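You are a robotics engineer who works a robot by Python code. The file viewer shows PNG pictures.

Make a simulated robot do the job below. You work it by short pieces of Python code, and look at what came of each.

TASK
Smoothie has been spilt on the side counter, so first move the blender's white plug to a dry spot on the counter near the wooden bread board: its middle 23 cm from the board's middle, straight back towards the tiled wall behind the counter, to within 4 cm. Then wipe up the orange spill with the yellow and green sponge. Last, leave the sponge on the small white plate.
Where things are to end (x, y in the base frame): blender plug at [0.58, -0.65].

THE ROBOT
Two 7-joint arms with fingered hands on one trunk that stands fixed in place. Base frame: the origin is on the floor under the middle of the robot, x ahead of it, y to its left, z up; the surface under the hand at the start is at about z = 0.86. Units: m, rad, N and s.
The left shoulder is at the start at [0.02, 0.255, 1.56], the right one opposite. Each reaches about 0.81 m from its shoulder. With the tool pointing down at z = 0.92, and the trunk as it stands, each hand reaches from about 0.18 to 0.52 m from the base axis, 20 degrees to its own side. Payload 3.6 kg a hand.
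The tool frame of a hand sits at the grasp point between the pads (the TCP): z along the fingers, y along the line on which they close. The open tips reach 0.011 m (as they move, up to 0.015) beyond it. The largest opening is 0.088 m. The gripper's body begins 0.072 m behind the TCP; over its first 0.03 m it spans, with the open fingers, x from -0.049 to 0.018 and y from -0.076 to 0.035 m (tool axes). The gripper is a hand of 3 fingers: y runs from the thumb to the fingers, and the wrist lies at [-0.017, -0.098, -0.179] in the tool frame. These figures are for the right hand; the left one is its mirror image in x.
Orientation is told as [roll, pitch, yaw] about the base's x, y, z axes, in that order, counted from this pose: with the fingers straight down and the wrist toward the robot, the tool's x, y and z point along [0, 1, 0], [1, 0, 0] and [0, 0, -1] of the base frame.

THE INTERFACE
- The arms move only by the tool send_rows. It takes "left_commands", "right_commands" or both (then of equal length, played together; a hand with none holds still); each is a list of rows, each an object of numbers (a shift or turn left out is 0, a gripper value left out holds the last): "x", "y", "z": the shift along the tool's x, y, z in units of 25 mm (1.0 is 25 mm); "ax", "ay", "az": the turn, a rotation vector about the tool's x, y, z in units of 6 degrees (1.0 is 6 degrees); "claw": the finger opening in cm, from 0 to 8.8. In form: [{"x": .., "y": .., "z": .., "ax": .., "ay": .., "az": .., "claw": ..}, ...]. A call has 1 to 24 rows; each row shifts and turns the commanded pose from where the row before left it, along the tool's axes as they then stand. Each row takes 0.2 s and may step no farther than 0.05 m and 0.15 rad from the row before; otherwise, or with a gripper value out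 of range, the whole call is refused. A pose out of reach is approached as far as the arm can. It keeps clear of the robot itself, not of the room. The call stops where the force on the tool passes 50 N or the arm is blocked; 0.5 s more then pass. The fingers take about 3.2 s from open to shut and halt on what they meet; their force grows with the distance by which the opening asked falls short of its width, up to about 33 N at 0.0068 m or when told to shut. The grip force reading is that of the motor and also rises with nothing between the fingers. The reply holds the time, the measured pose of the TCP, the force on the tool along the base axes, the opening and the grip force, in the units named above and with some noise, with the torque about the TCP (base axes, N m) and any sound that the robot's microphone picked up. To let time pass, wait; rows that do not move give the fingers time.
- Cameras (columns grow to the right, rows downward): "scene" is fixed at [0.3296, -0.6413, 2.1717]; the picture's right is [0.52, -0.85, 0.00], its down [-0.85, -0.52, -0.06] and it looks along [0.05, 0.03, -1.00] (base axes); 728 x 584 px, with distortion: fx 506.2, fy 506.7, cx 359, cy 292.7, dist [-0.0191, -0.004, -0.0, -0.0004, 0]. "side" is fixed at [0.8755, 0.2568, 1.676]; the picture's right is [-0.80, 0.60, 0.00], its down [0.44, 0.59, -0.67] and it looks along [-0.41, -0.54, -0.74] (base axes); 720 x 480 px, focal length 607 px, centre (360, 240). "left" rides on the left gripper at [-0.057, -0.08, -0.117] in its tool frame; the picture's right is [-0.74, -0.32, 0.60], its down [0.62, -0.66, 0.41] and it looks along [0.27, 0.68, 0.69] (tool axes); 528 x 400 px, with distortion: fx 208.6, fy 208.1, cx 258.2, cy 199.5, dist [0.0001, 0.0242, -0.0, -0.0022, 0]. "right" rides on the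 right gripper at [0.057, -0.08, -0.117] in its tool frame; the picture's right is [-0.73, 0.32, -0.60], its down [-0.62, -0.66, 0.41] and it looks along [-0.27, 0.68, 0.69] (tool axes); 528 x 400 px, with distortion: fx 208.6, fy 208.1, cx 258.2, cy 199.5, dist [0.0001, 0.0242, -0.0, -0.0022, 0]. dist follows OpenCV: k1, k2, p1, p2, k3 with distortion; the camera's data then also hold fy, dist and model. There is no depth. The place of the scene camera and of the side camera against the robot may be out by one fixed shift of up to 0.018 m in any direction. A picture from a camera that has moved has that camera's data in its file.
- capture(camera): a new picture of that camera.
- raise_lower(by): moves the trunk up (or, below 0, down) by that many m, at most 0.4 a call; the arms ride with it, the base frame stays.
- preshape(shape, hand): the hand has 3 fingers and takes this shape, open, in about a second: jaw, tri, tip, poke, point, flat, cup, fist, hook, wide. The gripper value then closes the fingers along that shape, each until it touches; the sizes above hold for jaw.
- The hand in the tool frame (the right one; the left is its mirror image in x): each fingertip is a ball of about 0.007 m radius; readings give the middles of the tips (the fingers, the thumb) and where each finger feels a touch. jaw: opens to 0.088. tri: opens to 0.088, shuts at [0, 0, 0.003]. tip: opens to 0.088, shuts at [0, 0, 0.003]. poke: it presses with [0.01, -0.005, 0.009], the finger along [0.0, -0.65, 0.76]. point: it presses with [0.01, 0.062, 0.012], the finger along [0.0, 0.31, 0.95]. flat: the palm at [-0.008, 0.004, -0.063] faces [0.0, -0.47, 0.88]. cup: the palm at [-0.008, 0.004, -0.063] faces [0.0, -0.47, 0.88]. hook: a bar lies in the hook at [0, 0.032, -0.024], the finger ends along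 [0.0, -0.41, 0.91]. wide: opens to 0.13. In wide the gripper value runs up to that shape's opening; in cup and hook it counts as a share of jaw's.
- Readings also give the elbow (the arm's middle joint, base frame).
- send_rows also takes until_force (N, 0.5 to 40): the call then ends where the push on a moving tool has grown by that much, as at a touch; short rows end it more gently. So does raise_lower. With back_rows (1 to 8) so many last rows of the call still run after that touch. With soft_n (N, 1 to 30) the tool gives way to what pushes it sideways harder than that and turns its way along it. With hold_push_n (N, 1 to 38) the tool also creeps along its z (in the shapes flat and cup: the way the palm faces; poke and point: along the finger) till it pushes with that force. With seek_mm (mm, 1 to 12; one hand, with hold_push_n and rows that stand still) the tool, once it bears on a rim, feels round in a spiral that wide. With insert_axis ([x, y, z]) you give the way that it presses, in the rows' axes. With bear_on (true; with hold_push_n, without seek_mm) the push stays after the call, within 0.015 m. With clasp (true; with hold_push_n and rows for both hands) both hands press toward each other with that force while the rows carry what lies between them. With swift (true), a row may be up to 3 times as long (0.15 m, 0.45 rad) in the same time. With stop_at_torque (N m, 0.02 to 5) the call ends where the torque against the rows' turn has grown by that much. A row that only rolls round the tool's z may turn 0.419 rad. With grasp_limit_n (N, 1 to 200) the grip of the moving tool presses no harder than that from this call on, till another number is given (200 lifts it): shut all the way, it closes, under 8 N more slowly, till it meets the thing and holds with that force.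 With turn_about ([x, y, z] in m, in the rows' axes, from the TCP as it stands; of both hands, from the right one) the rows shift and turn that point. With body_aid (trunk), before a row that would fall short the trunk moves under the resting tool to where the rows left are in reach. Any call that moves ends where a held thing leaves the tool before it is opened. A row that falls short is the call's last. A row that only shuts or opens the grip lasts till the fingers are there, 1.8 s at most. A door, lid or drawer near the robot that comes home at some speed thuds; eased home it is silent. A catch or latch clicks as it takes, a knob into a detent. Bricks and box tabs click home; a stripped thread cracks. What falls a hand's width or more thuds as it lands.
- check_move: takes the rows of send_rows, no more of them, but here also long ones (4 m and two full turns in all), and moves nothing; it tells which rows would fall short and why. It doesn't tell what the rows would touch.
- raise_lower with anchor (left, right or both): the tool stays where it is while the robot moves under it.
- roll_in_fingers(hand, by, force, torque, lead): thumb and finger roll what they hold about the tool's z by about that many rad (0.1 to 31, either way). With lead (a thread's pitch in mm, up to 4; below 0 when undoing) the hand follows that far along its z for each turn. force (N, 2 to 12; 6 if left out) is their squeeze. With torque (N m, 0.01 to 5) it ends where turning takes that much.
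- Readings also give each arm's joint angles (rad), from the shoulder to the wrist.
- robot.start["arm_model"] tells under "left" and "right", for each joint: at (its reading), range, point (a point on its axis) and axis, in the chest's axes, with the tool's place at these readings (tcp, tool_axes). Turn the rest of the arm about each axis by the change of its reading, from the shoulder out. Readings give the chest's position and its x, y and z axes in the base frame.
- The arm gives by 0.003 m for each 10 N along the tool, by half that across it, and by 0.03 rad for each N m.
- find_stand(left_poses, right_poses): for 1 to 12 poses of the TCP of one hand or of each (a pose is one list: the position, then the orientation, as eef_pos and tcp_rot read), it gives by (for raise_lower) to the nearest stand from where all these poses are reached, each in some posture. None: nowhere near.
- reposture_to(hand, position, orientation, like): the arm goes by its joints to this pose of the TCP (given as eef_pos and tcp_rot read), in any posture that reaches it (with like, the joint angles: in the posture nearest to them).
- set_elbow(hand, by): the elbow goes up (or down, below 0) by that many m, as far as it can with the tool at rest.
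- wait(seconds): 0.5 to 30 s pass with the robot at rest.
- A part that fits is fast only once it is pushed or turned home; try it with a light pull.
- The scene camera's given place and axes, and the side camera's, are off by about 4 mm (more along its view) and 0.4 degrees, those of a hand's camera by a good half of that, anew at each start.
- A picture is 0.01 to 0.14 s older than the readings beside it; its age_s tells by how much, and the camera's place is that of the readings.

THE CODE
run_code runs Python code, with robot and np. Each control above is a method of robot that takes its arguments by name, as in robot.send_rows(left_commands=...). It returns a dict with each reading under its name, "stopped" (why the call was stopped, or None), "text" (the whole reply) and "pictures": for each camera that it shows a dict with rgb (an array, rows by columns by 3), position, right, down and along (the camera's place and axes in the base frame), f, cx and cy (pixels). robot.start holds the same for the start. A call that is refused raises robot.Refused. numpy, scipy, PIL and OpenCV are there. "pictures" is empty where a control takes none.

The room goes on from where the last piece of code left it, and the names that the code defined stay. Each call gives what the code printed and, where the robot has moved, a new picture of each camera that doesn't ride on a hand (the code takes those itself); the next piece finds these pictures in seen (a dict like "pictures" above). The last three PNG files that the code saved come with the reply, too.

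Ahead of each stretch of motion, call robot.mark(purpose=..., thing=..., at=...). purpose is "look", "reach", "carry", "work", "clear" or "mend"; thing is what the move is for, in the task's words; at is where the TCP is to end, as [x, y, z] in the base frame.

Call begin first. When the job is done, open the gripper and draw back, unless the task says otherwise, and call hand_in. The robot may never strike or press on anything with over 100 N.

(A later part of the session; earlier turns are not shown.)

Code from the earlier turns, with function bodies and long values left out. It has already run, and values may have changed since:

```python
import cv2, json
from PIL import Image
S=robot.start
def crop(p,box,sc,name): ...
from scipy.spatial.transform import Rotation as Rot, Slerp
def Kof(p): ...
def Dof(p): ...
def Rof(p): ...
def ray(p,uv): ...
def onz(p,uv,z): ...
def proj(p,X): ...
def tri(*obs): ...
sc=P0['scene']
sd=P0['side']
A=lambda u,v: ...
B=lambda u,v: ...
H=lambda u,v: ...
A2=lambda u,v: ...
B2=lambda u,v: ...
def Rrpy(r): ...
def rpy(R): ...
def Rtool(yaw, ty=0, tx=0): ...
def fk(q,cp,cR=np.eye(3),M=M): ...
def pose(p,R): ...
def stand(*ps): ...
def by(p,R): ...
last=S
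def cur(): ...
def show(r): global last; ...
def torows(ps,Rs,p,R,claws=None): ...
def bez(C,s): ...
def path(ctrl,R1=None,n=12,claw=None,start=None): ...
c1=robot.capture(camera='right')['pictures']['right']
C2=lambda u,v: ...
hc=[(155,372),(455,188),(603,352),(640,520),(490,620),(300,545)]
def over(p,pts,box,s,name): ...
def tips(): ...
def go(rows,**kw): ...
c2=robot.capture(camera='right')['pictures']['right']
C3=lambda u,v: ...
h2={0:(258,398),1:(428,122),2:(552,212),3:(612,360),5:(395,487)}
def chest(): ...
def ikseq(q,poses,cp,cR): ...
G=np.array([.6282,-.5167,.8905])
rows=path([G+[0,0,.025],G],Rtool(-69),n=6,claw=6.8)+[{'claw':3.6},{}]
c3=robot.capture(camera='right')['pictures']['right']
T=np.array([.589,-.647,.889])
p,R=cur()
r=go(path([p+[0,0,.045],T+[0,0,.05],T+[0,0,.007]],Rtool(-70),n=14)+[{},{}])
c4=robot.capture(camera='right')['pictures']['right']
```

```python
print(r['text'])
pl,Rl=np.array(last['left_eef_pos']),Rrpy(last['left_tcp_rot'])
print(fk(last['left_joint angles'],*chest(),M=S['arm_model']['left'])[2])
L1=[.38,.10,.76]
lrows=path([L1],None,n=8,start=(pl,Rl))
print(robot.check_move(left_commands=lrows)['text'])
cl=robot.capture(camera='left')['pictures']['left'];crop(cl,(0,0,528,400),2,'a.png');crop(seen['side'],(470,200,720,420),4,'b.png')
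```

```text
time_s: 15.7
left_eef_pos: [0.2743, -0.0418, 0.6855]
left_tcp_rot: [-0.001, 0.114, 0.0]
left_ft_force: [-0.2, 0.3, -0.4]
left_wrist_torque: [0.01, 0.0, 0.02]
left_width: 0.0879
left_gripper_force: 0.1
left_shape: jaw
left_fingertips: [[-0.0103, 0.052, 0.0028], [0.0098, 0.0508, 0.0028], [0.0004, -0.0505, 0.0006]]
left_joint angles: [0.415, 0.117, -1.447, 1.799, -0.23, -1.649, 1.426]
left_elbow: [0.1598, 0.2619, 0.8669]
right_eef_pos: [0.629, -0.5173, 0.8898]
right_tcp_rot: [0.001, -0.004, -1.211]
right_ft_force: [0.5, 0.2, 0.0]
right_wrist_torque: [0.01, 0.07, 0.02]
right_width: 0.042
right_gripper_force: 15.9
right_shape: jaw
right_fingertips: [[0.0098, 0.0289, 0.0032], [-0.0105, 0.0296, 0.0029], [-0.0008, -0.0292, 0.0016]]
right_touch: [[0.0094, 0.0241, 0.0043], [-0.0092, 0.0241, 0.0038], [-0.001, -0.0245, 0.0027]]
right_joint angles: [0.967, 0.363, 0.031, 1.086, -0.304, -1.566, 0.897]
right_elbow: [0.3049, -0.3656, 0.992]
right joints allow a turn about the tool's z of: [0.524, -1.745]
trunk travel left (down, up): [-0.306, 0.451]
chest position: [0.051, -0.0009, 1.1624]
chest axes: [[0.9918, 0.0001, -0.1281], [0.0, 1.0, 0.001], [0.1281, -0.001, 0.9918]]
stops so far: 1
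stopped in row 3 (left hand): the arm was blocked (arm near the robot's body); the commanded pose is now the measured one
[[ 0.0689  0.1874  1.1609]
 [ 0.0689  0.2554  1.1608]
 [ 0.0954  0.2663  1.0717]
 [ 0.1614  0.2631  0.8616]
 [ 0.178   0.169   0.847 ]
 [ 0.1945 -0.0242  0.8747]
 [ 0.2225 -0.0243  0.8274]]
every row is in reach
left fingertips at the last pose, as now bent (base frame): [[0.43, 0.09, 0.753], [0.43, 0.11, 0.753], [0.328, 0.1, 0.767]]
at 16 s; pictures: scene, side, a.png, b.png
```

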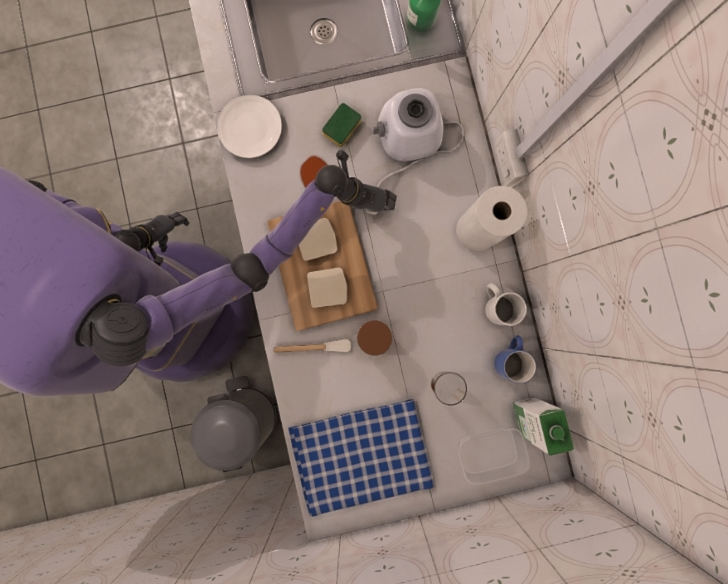

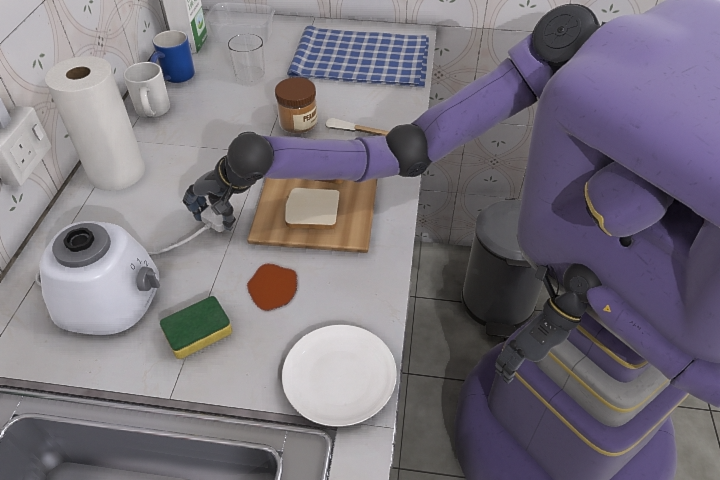

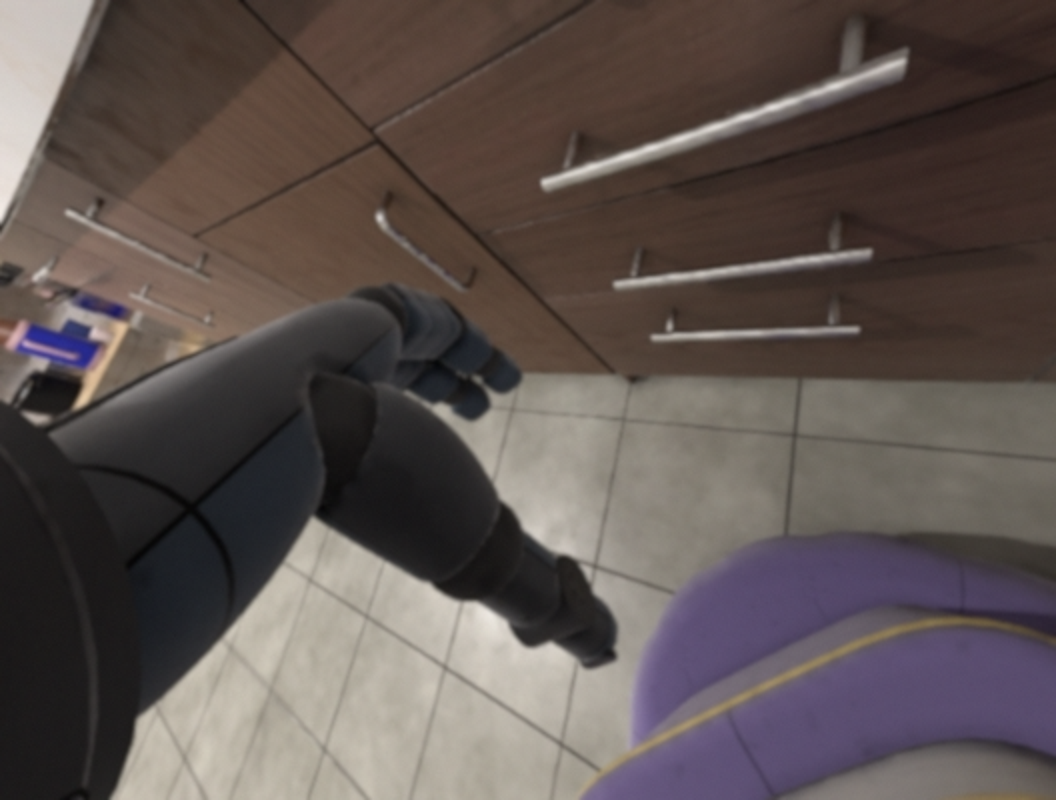

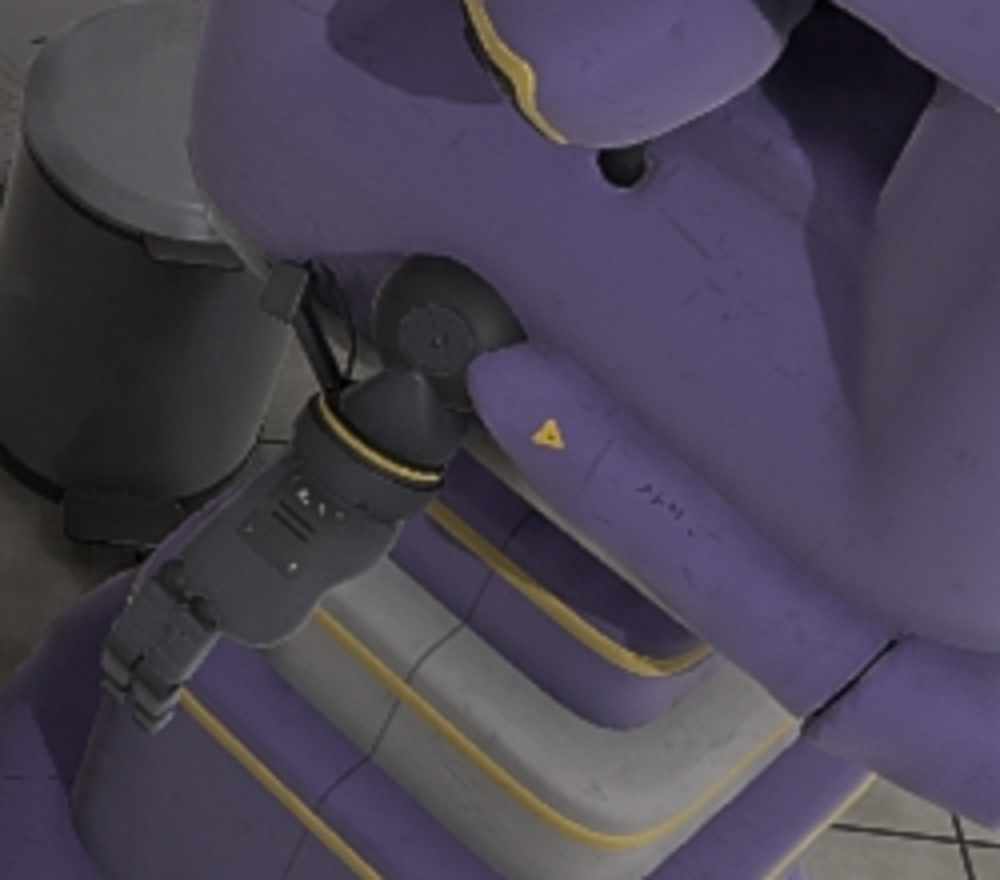

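```python
L1=[.38,.09,.69]
robot.mark(purpose='mend',thing="idle left arm, too near the chest",at=L1)
lrows=path([pl+[.07,.02,0],L1],None,n=8,start=(pl,Rl))
assert 'every row is in reach' in robot.check_move(left_commands=lrows)['text']
r=robot.send_rows(left_commands=lrows);show(r);print(r['left_elbow'],r['left_joint angles'])
if r['stopped'] is None:
    robot.mark(purpose='carry',thing="blender's white plug",at=T.tolist())
    p,R=cur()
    r=go(path([p+[0,0,.045],T+[0,0,.05],T+[0,0,.007]],Rtool(-70),n=14))
    c4=robot.capture(camera='right')['pictures']['right'];crop(c4,(0,0,528,400),2,'a.png')
```

```text
t 18.4 stop None
  right_eef_pos [0.6294, -0.5168, 0.89]
  right_tcp_rot [0.001, -0.006, -1.211]
  right_ft_force [0.1, -0.8, -0.5]
  right_wrist_torque [0.01, -0.05, 0.01]
  right_width 0.0418
  right_gripper_force 15.9
  right_fingertips [[0.0098, 0.0289, 0.0032], [-0.0105, 0.0296, 0.0029], [-0.0005, -0.0301, 0.0018]]
  right_joint angles [0.967, 0.363, 0.031, 1.086, -0.304, -1.564, 0.897]
  right_elbow [0.3049, -0.3656, 0.992]
  chest position [0.0528, -0.0009, 1.1639]
  left_eef_pos [0.3777, 0.0893, 0.6915]
 * right_touch [[0.009, 0.0244, 0.0044], [-0.0095, 0.0236, 0.0033], [0.0003, -0.0253, 0.0023]]
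 * left joints allow a turn about the tool's z of [4.189, -1.047]
 * stops so far 1
[0.1877, 0.3714, 0.8988] [0.52, 0.48, -1.229, 1.925, 0.023, -1.426, 1.265]
t 21.6 stop None
  right_eef_pos [0.589, -0.6478, 0.8962]
  right_tcp_rot [0.0, -0.003, -1.217]
  right_ft_force [1.1, -0.5, -1.4]
  right_wrist_torque [0.0, 0.02, 0.01]
  right_width 0.0419
  right_gripper_force 16.4
  right_fingertips [[0.0099, 0.0292, 0.0038], [-0.0096, 0.029, 0.0046], [0.0006, -0.0304, 0.0026]]
  right_joint angles [1.0, 0.567, 0.152, 0.909, -0.192, -1.391, 0.717]
  right_elbow [0.2877, -0.4267, 1.0176]
  chest position [0.0528, -0.0012, 1.1639]
  left_eef_pos [0.3772, 0.0893, 0.6913]
 * right_touch [[0.0083, 0.024, 0.0046], [-0.009, 0.0241, 0.004], [-0.0002, -0.0235, 0.0021]]
 * right joints allow a turn about the tool's z of [0.524, -1.222]
 * stops so far 1
at 22 s; pictures: scene, side, a.png
```

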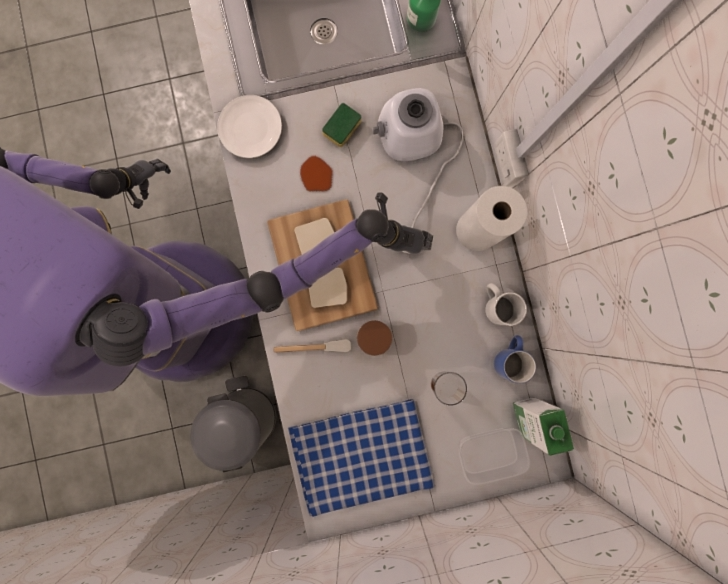

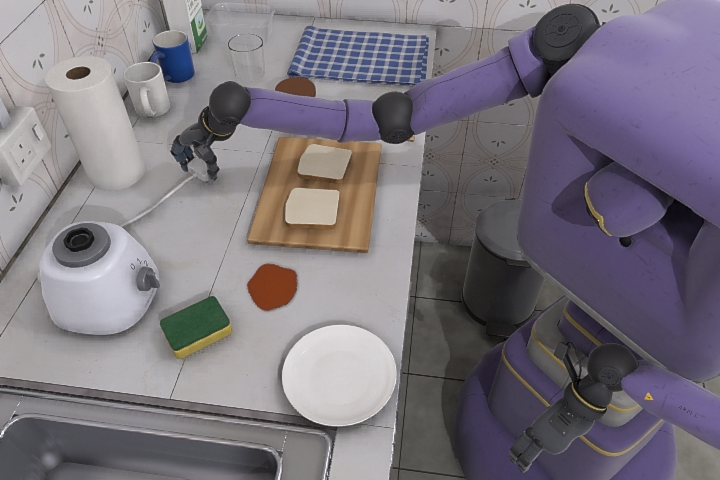

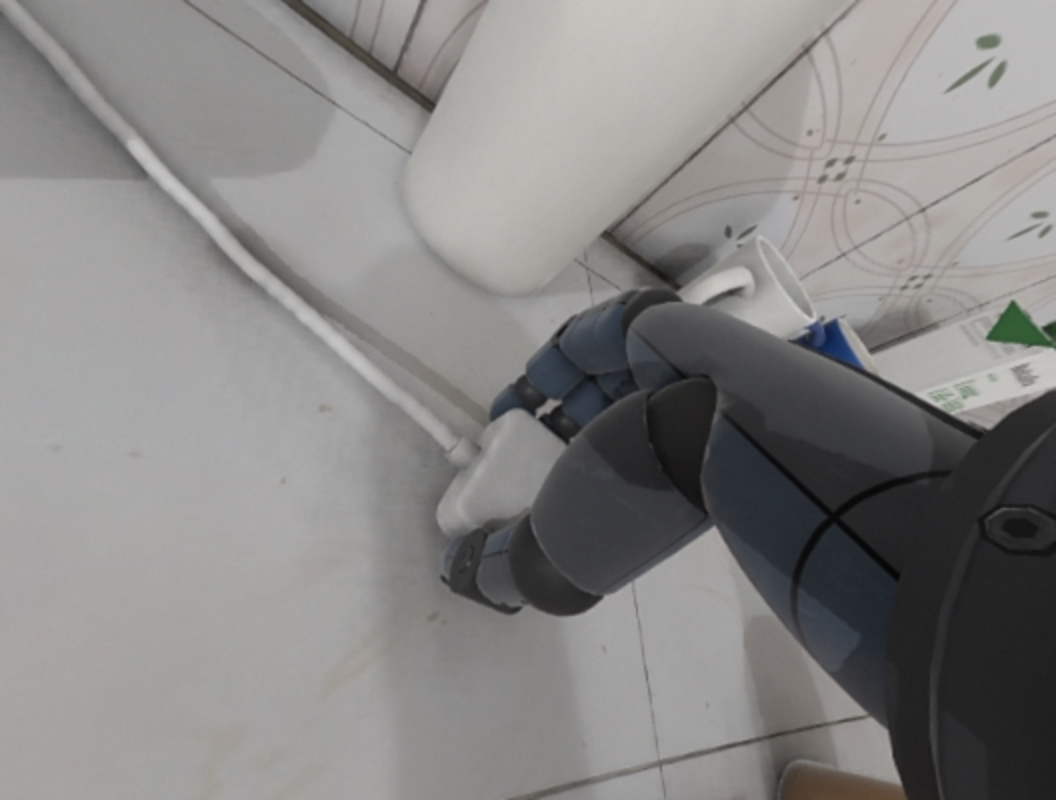

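```python
r=go([{'z':.14},{'z':.1},{'z':.06},{'z':.04},{'z':.04},{'z':.04}],until_force=3)
if r['right_eef_pos'][2]<.892:
    robot.mark(purpose='clear',thing="blender's white plug",at=r['right_eef_pos'])
    r=go([{'claw':7.0}])
c5=robot.capture(camera='right')['pictures']['right'];crop(c5,(100,100,400,360),3,'a.png')
```

```text
t 22.6 stop stopped in row 4 (right hand): the held thing left the tool; the commanded pose is now the measured one
  right_eef_pos [0.5887, -0.6471, 0.8894]
  right_tcp_rot [0.0, -0.005, -1.217]
  right_ft_force [-0.4, 0.4, 0.5]
  right_wrist_torque [0.0, 0.01, 0.03]
  right_width 0.0325
  right_gripper_force 0.1
  right_fingertips [[0.0108, 0.0256, 0.004], [-0.0102, 0.0243, 0.0037], [0.0003, -0.0243, 0.0019]]
  right_joint angles [0.99, 0.562, 0.152, 0.901, -0.194, -1.374, 0.728]
  right_elbow [0.283, -0.4266, 1.0135]
  chest position [0.0526, -0.0012, 1.1639]
  left_eef_pos [0.376, 0.0887, 0.691]
 * right joints allow a turn about the tool's z of [0.524, -1.222]
 * stops so far 1
 * stopped in row 4 (right hand) the held thing left the tool; the commanded pose is now the measured one
t 23.5 stop None
  right_eef_pos [0.5886, -0.647, 0.8894]
  right_tcp_rot [0.0, -0.005, -1.217]
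  right_ft_force [-0.2, 0.4, -1.1]
  right_wrist_torque [0.01, -0.01, -0.01]
  right_width 0.0705
  right_gripper_force 0.0
  right_fingertips [[0.0095, 0.0425, 0.003], [-0.0105, 0.0419, 0.003], [0.0002, -0.0433, 0.003]]
  right_joint angles [0.99, 0.562, 0.152, 0.901, -0.194, -1.374, 0.728]
  right_elbow [0.283, -0.4266, 1.0135]
  chest position [0.0526, -0.0012, 1.1639]
  left_eef_pos [0.376, 0.0887, 0.691]
 * left_mean force [0.17, -0.02, 0.04]
 * right_mean force [-0.04, 0.02, -0.02]
 * right joints allow a turn about the tool's z of [0.524, -1.222]
 * stops so far 1
at 23 s; pictures: scene, side, a.png
```

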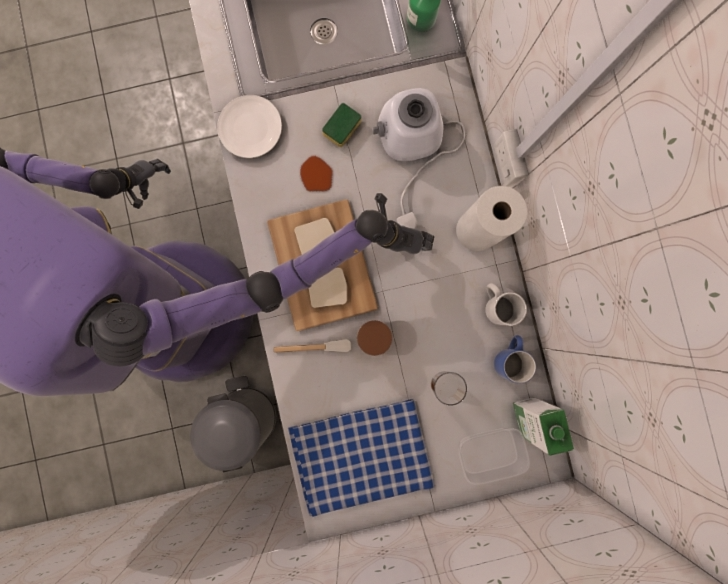

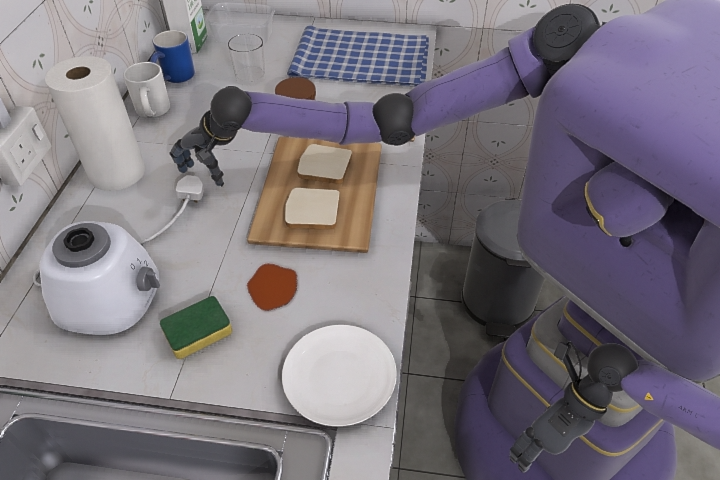

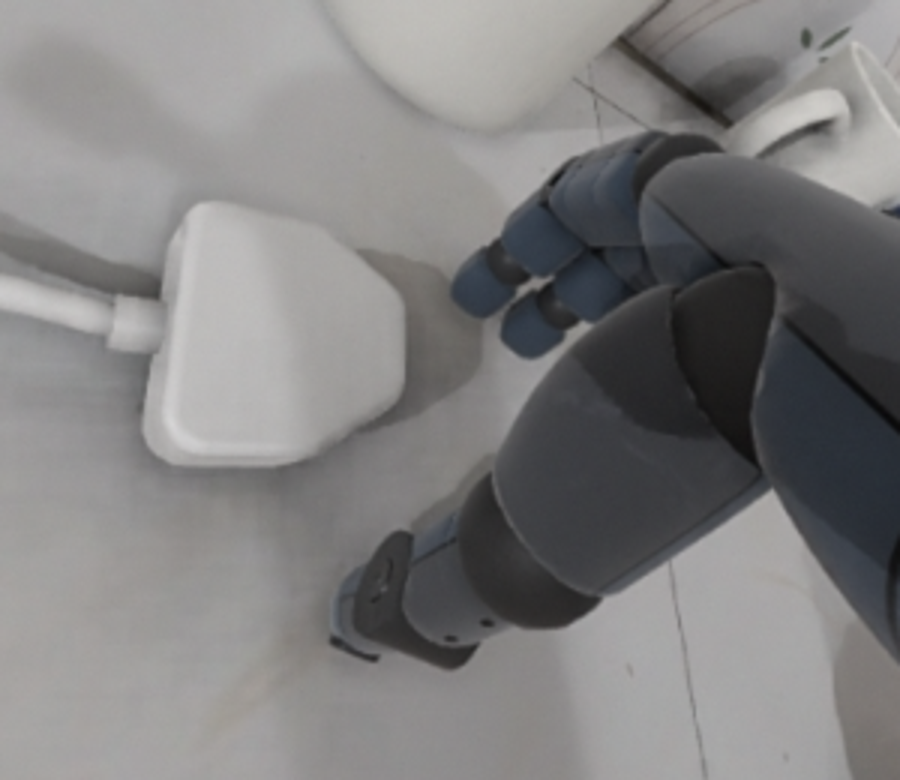

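```python
C5=lambda u,v:((u+.5)/3-.5+100,(v+.5)/3-.5+100)
h5=[(163,450),(192,197),(322,224),(405,293),(405,395),(298,450)]
zs=[.897,.898,.900,.902,.902,.899]
Q=np.array([onz(c5,C5(*h),z) for h,z in zip(h5,zs)]);print(Q,Q.mean(0))
for i,j in((0,1),(5,2),(4,3),(5,0),(2,1)):
    v=Q[j]-Q[i];print(i,j,np.linalg.norm(v),np.degrees(np.arctan2(v[1],v[0])))
print('tips',np.array(tips()))
over(seen['side'],Q,(150,140,240,230),10,'a.png');crop(seen['scene'],(360,90,500,270),6,'b.png')
print(onz(seen['side'],(189.5,184),.902)-onz(sd,B(586,282),.902)+[.6217,-.5192,0])
```

```text
[[ 0.6218 -0.5863  0.897 ]
 [ 0.6594 -0.6161  0.898 ]
 [ 0.644  -0.6363  0.9   ]
 [ 0.6222 -0.6422  0.902 ]
 [ 0.6049 -0.6265  0.902 ]
 [ 0.609  -0.6032  0.899 ]] [ 0.6269 -0.6184  0.8997]
0 1 0.04793974309563983 -38.373137339783966
5 2 0.04819121138472931 -43.3245441292292
4 3 0.023376975136324654 -42.42348068632425
5 0 0.02127871144541643 52.86409191797351
2 1 0.025422418458515093 52.823209339298124
tips [[ 0.6122 -0.6836  0.8866]
 [ 0.5933 -0.69    0.8866]
 [ 0.5738 -0.6063  0.8862]]
[ 0.6229 -0.6185  0.    ]
at 23 s; pictures: a.png, b.png
```

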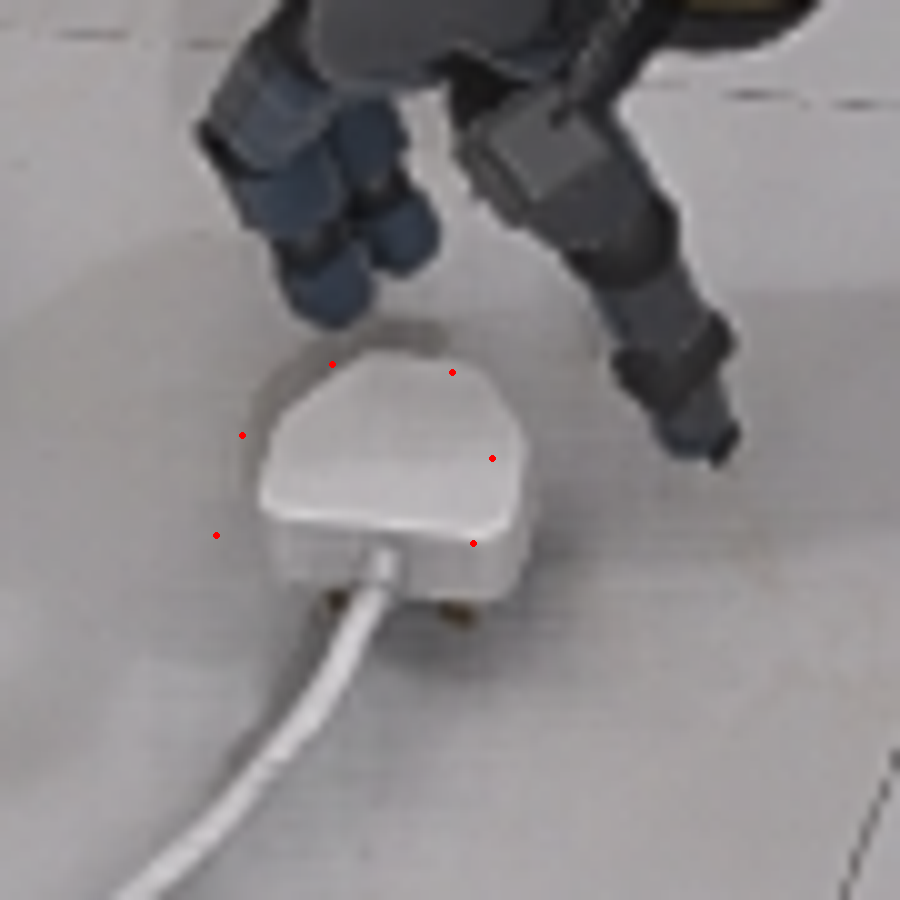

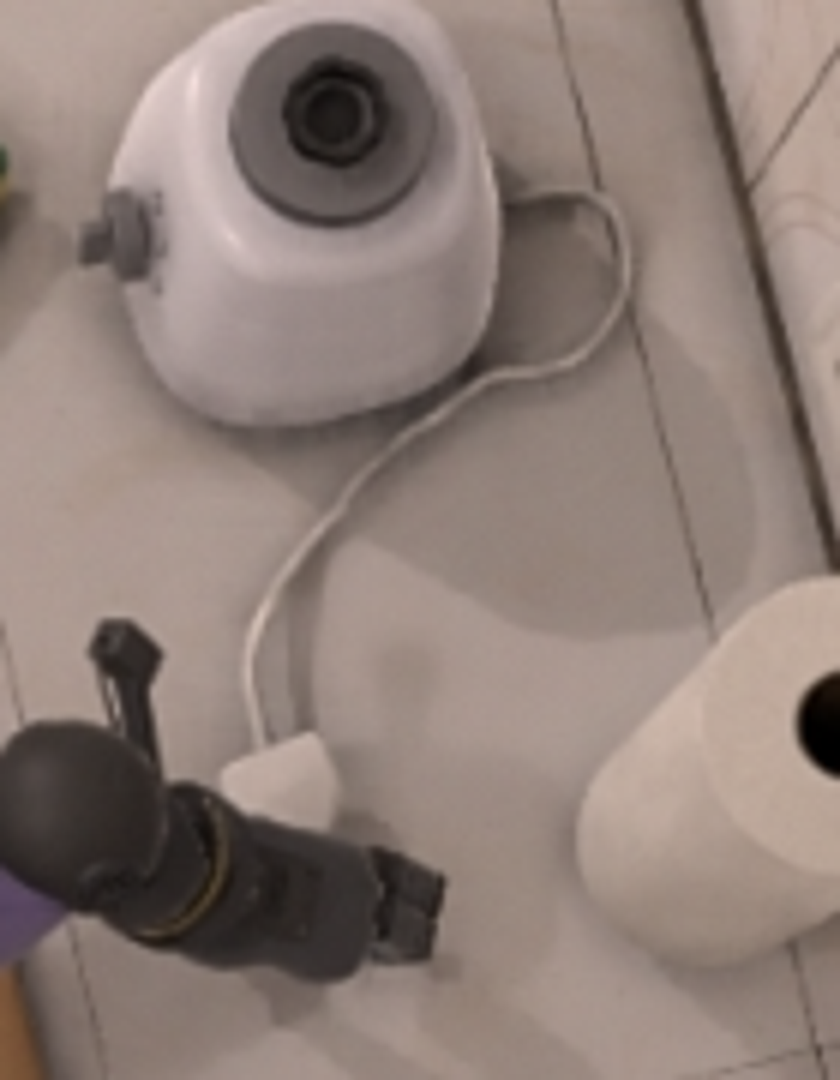

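```python
def side_by(ims,name):
    w=sum(i.width for i in ims);o=Image.new('RGB',(w,ims[0].height));x=0
    for i in ims:o.paste(i,(x,0));x+=i.width
    o.save(name)
def cr(p,box,s):
    im=Image.fromarray(p['rgb']).crop(box);return im.resize((im.width*s,im.height*s),Image.BICUBIC)
side_by([cr(c3,(200,170,300,320),6),cr(c4,(200,170,300,320),6)],'a.png')
p4=np.array([0.589,-0.6478,0.8962]);R4=Rrpy([0,-.003,-1.217])
pts=[p4+R4@np.array(t) for t in [[.0083,.024,.0046],[-.009,.0241,.004],[0,-.0235,.0021]]]+[p4+R4@np.array([x,y,-.009]) for x in(.016,-.009) for y in(-.024,.024)]
over(c4,pts,(200,170,300,320),6,'b.png')
B5=lambda u,v:((u+.5)/10-.5+150,(v+.5)/10-.5+140)
s5=seen['side'];top=onz(s5,B5(480,537),.899)
for z in(.885,.88,.875,.865,.86): print(z,(proj(s5,np.r_[top[:2],z])[0]+.5-[150,140])*10)
```

```text
0.885 [495.2948 591.9832]
0.88 [500.4927 611.1812]
0.875 [505.6571 630.2555]
0.865 [515.8868 668.0382]
0.86 [520.9527 686.7488]
at 23 s; pictures: a.png, b.png
```

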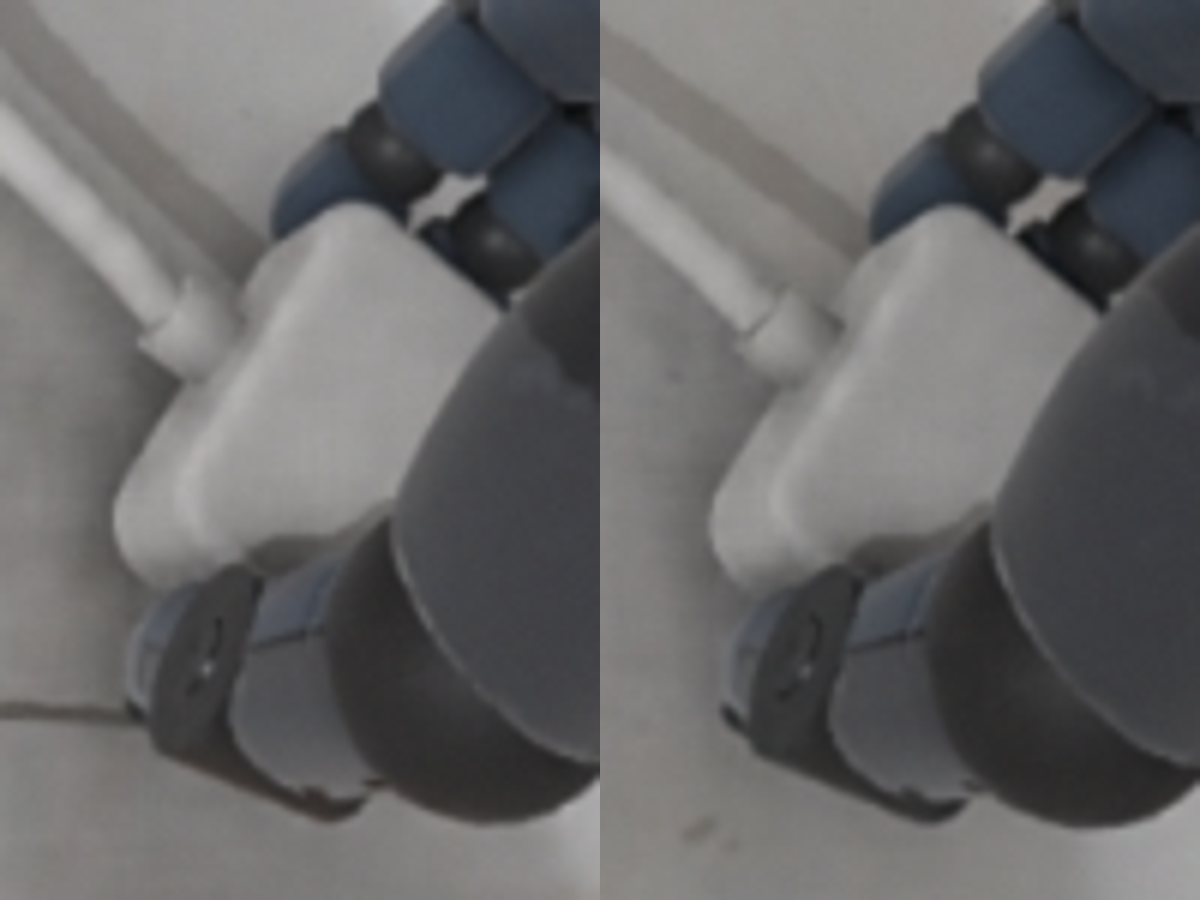

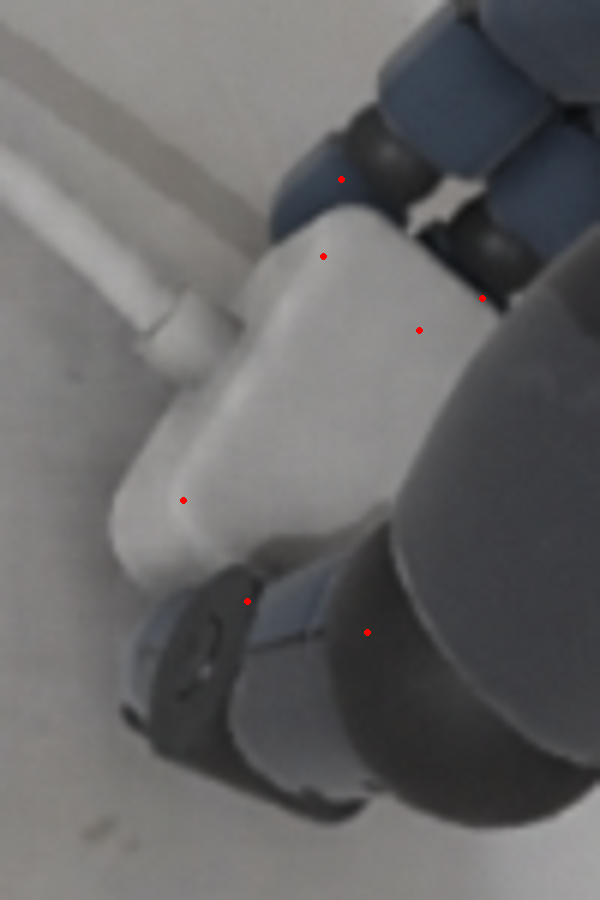

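```python
G2=np.array([.6315,-.6125,.891]);p,R=cur()
ax=np.array([np.cos(np.radians(51)),np.sin(np.radians(51)),0])
ctrl=[G2-.025*ax+[0,0,.004],G2]
sl=Slerp([0,1],Rot.from_matrix([R,Rtool(-39)]));poly=(Q[:,:2]*1000).astype(np.float32)
cl_=min(-cv2.pointPolygonTest(poly,tuple(float(v) for v in 1000*(bez([p]+ctrl,s)+sl(s).as_matrix()@np.array(t))[:2]),True) for s in np.linspace(0,1,30) for t in last['right_fingertips'])
print('least tip-centre clearance mm',cl_);assert cl_>14
robot.mark(purpose='mend',thing="blender's white plug, slipped from the fingers",at=G2.tolist())
r=go(path(ctrl,Rtool(-39),n=8,claw=7.4))
c6=robot.capture(camera='right')['pictures']['right'];p,R=cur()
over(c6,list(Q),(190,160,310,320),6,'a.png')
```

```text
least tip-centre clearance mm 17.15813175527442
t 25.3 stop None
  right_eef_pos [0.6322, -0.6133, 0.8913]
  right_tcp_rot [-0.003, -0.002, -0.681]
  right_ft_force [1.0, -0.3, -0.2]
  right_wrist_torque [0.0, -0.02, -0.02]
  right_width 0.0745
  right_gripper_force 0.1
  right_fingertips [[0.01, 0.0444, 0.0022], [-0.0102, 0.0437, 0.0032], [-0.0006, -0.0457, 0.003]]
  right_joint angles [1.033, 0.564, 0.138, 0.836, 0.096, -1.201, 0.209]
  right_elbow [0.2937, -0.4231, 1.0259]
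  chest position [0.0527, -0.0012, 1.1639]
  left_eef_pos [0.376, 0.0886, 0.691]
 * right joints allow a turn about the tool's z of [0.698, -0.524]
 * stops so far 1
at 25 s; pictures: scene, side, a.png
```

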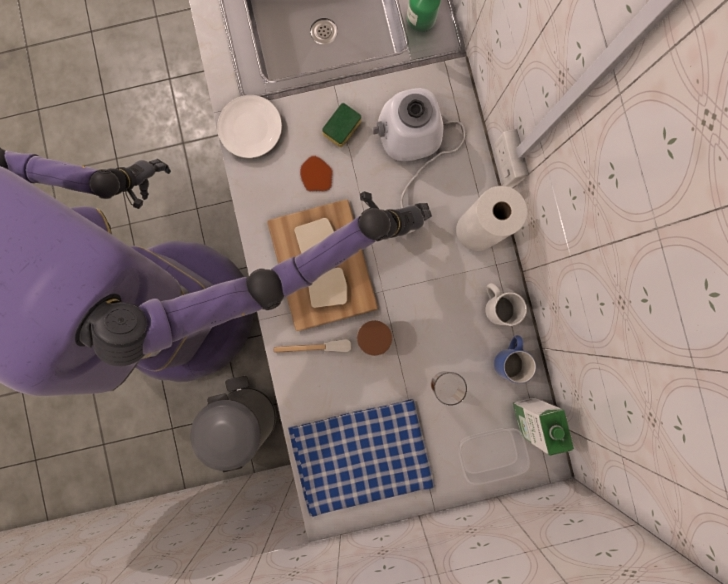

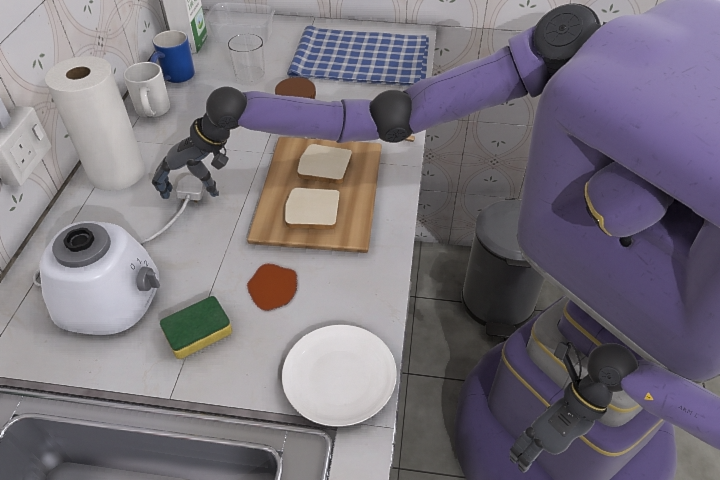

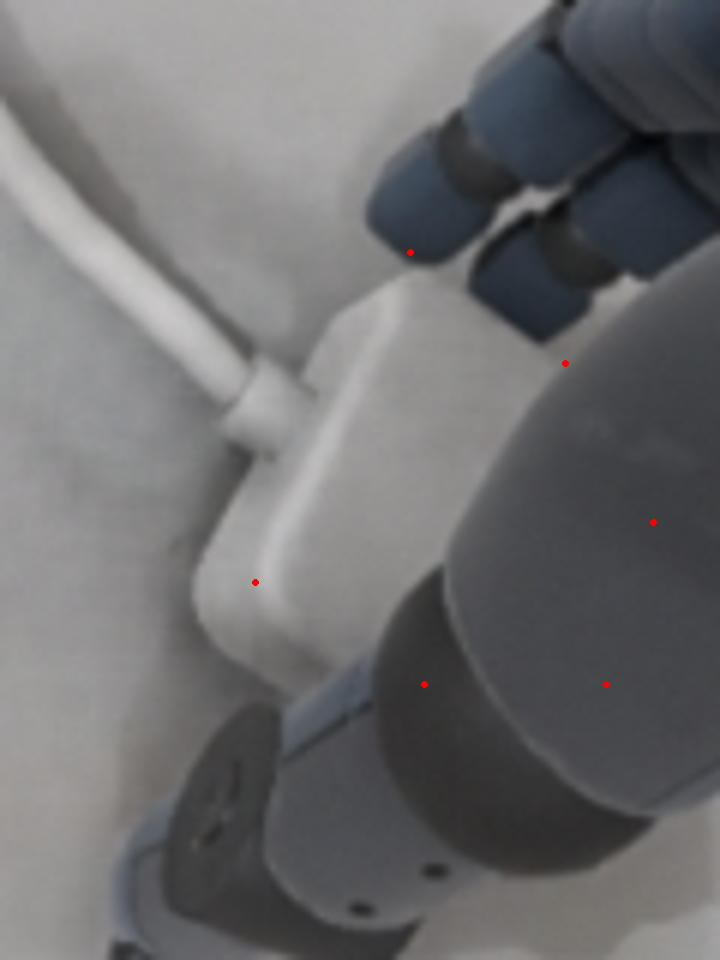

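```python
r=go([{'y':-.06,'claw':6.6},{'claw':3.4},{}],grasp_limit_n=13)
p,R=cur();zg=p[2]
if len([t for t in r.get('right_touch',[]) if t])>=2 and r['right_width']>.039:
    T=np.array([.600,-.640,zg+.0015])
    robot.mark(purpose='carry',thing="blender's white plug",at=T.tolist())
    r=go(path([p+[0,0,.012],T+[0,0,.012],T],Rtool(-52),n=9)+[{}]*4)
c7=robot.capture(camera='right')['pictures']['right'];crop(c7,(100,100,400,360),3,'a.png')
```

```text
t 27.0 stop None
  right_eef_pos [0.6315, -0.6121, 0.8907]
  right_tcp_rot [-0.001, -0.002, -0.682]
  right_ft_force [-0.6, -0.4, -0.1]
  right_wrist_torque [-0.01, -0.05, 0.03]
  right_width 0.0417
  right_gripper_force 12.8
  right_fingertips [[0.0099, 0.0265, 0.0027], [-0.01, 0.0267, 0.0033], [-0.0002, -0.0303, 0.0033]]
  right_joint angles [1.025, 0.564, 0.14, 0.85, 0.096, -1.208, 0.215]
  right_elbow [0.2907, -0.4238, 1.0214]
  chest position [0.0526, -0.0012, 1.1639]
  left_eef_pos [0.376, 0.0886, 0.6911]
 * left_mean force [-0.24, 0.32, 0.23]
 * right_mean force [-0.41, -0.04, -0.17]
 * right_touch [[0.0073, 0.023, 0.0038], [-0.0086, 0.0228, 0.0043], [0.0001, -0.0261, 0.0021]]
 * right joints allow a turn about the tool's z of [0.698, -0.524]
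 * stops so far 1
t 29.7 stop None
  right_eef_pos [0.5988, -0.639, 0.892]
  right_tcp_rot [0.001, 0.007, -0.905]
  right_ft_force [1.1, 1.7, -1.0]
  right_wrist_torque [0.0, -0.01, 0.0]
  right_width 0.0417
  right_gripper_force 12.6
  right_fingertips [[0.0099, 0.0265, 0.0027], [-0.01, 0.0267, 0.0033], [-0.0002, -0.0303, 0.0033]]
  right_joint angles [0.958, 0.59, 0.18, 0.942, 0.002, -1.297, 0.408]
  right_elbow [0.2769, -0.4338, 1.0091]
  chest position [0.0527, -0.0013, 1.1639]
  left_eef_pos [0.376, 0.0885, 0.691]
 * left_mean force [0.19, 0.04, -0.21]
 * right_mean force [0.8, 0.31, -0.63]
 * right_touch [[0.0072, 0.0232, 0.004], [-0.0089, 0.0238, 0.0036], [0.0, -0.0262, 0.0019]]
 * right joints allow a turn about the tool's z of [0.698, -0.873]
 * stops so far 1
at 30 s; pictures: scene, side, a.png
```

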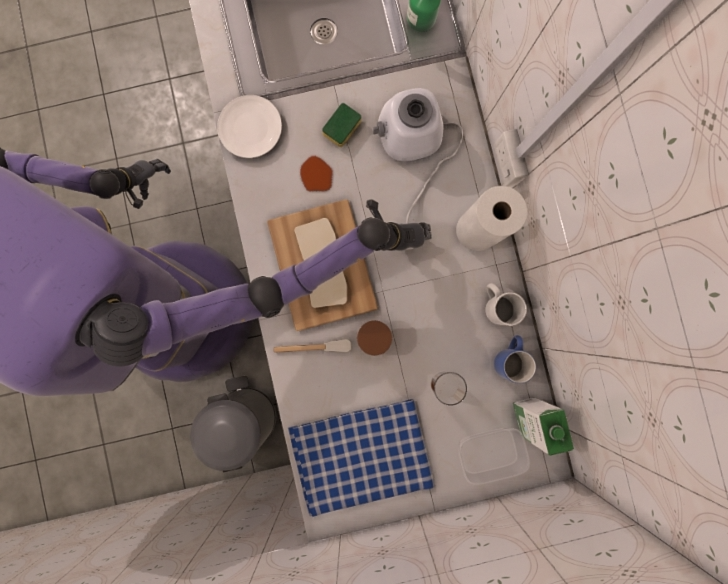

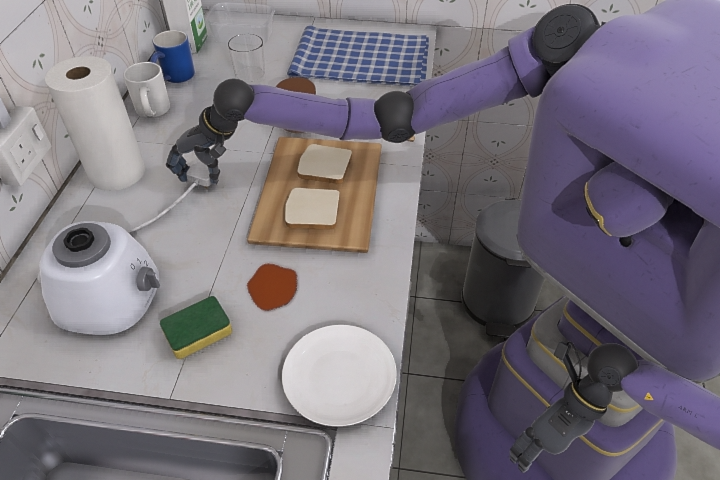

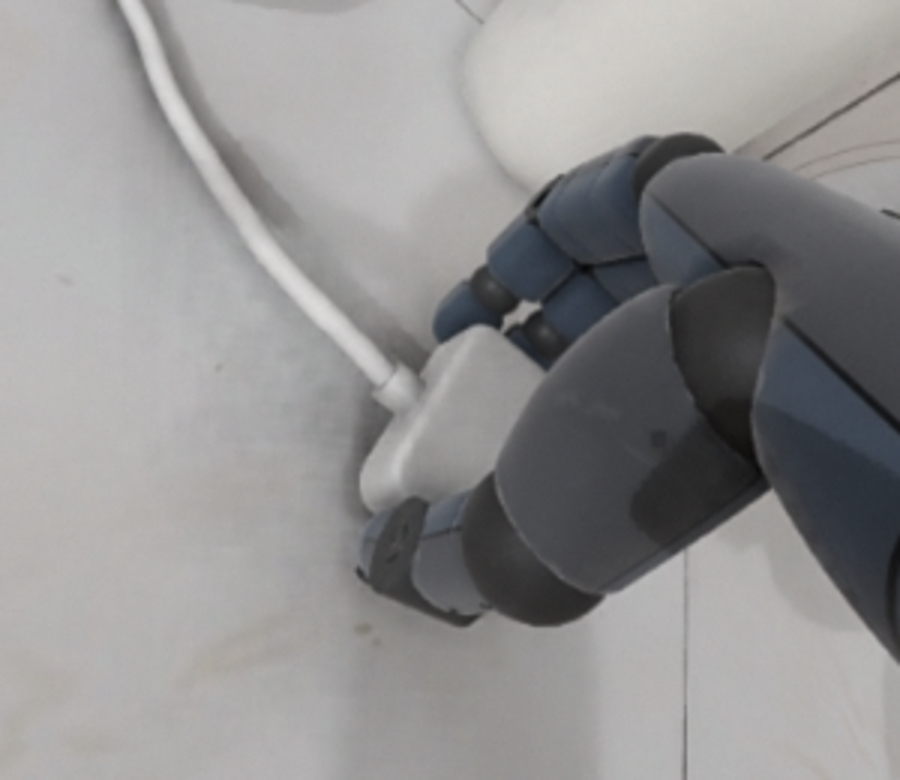

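```python
for _ in range(2):
    r=robot.wait(seconds=2.5);last=r;print({k:v for k,v in r.items() if ('force' in k or 'torque' in k or 'width' in k or 'time' in k)})
s7=robot.capture(camera='scene')['pictures']['scene']
side_by([cr(sc,(360,90,480,260),5),cr(s7,(360,90,480,260),5)],'a.png')
```

```text
{'time_s': 32.2, 'left_ft_force': [-0.3, 0.7, -0.1], 'left_mean force': [0.02, 0.07, 0.08], 'left_wrist_torque': [-0.02, 0.02, 0.0], 'left_width': 0.0879, 'left_gripper_force': 0.1, 'right_ft_force': [1.1, 0.7, -0.5], 'right_mean force': [0.59, 0.08, -0.33], 'right_wrist_torque': [-0.03, 0.01, -0.02], 'right_width': 0.0417, 'right_gripper_force': 13.0}
{'time_s': 34.7, 'left_ft_force': [-0.7, 0.9, 0.0], 'left_mean force': [-0.07, 0.02, -0.16], 'left_wrist_torque': [-0.01, 0.05, -0.01], 'left_width': 0.0879, 'left_gripper_force': 0.1, 'right_ft_force': [1.0, -0.2, 0.0], 'right_mean force': [0.81, -0.04, -0.69], 'right_wrist_torque': [0.02, -0.01, 0.01], 'right_width': 0.0417, 'right_gripper_force': 12.9}
at 35 s; pictures: scene, side, a.png
```

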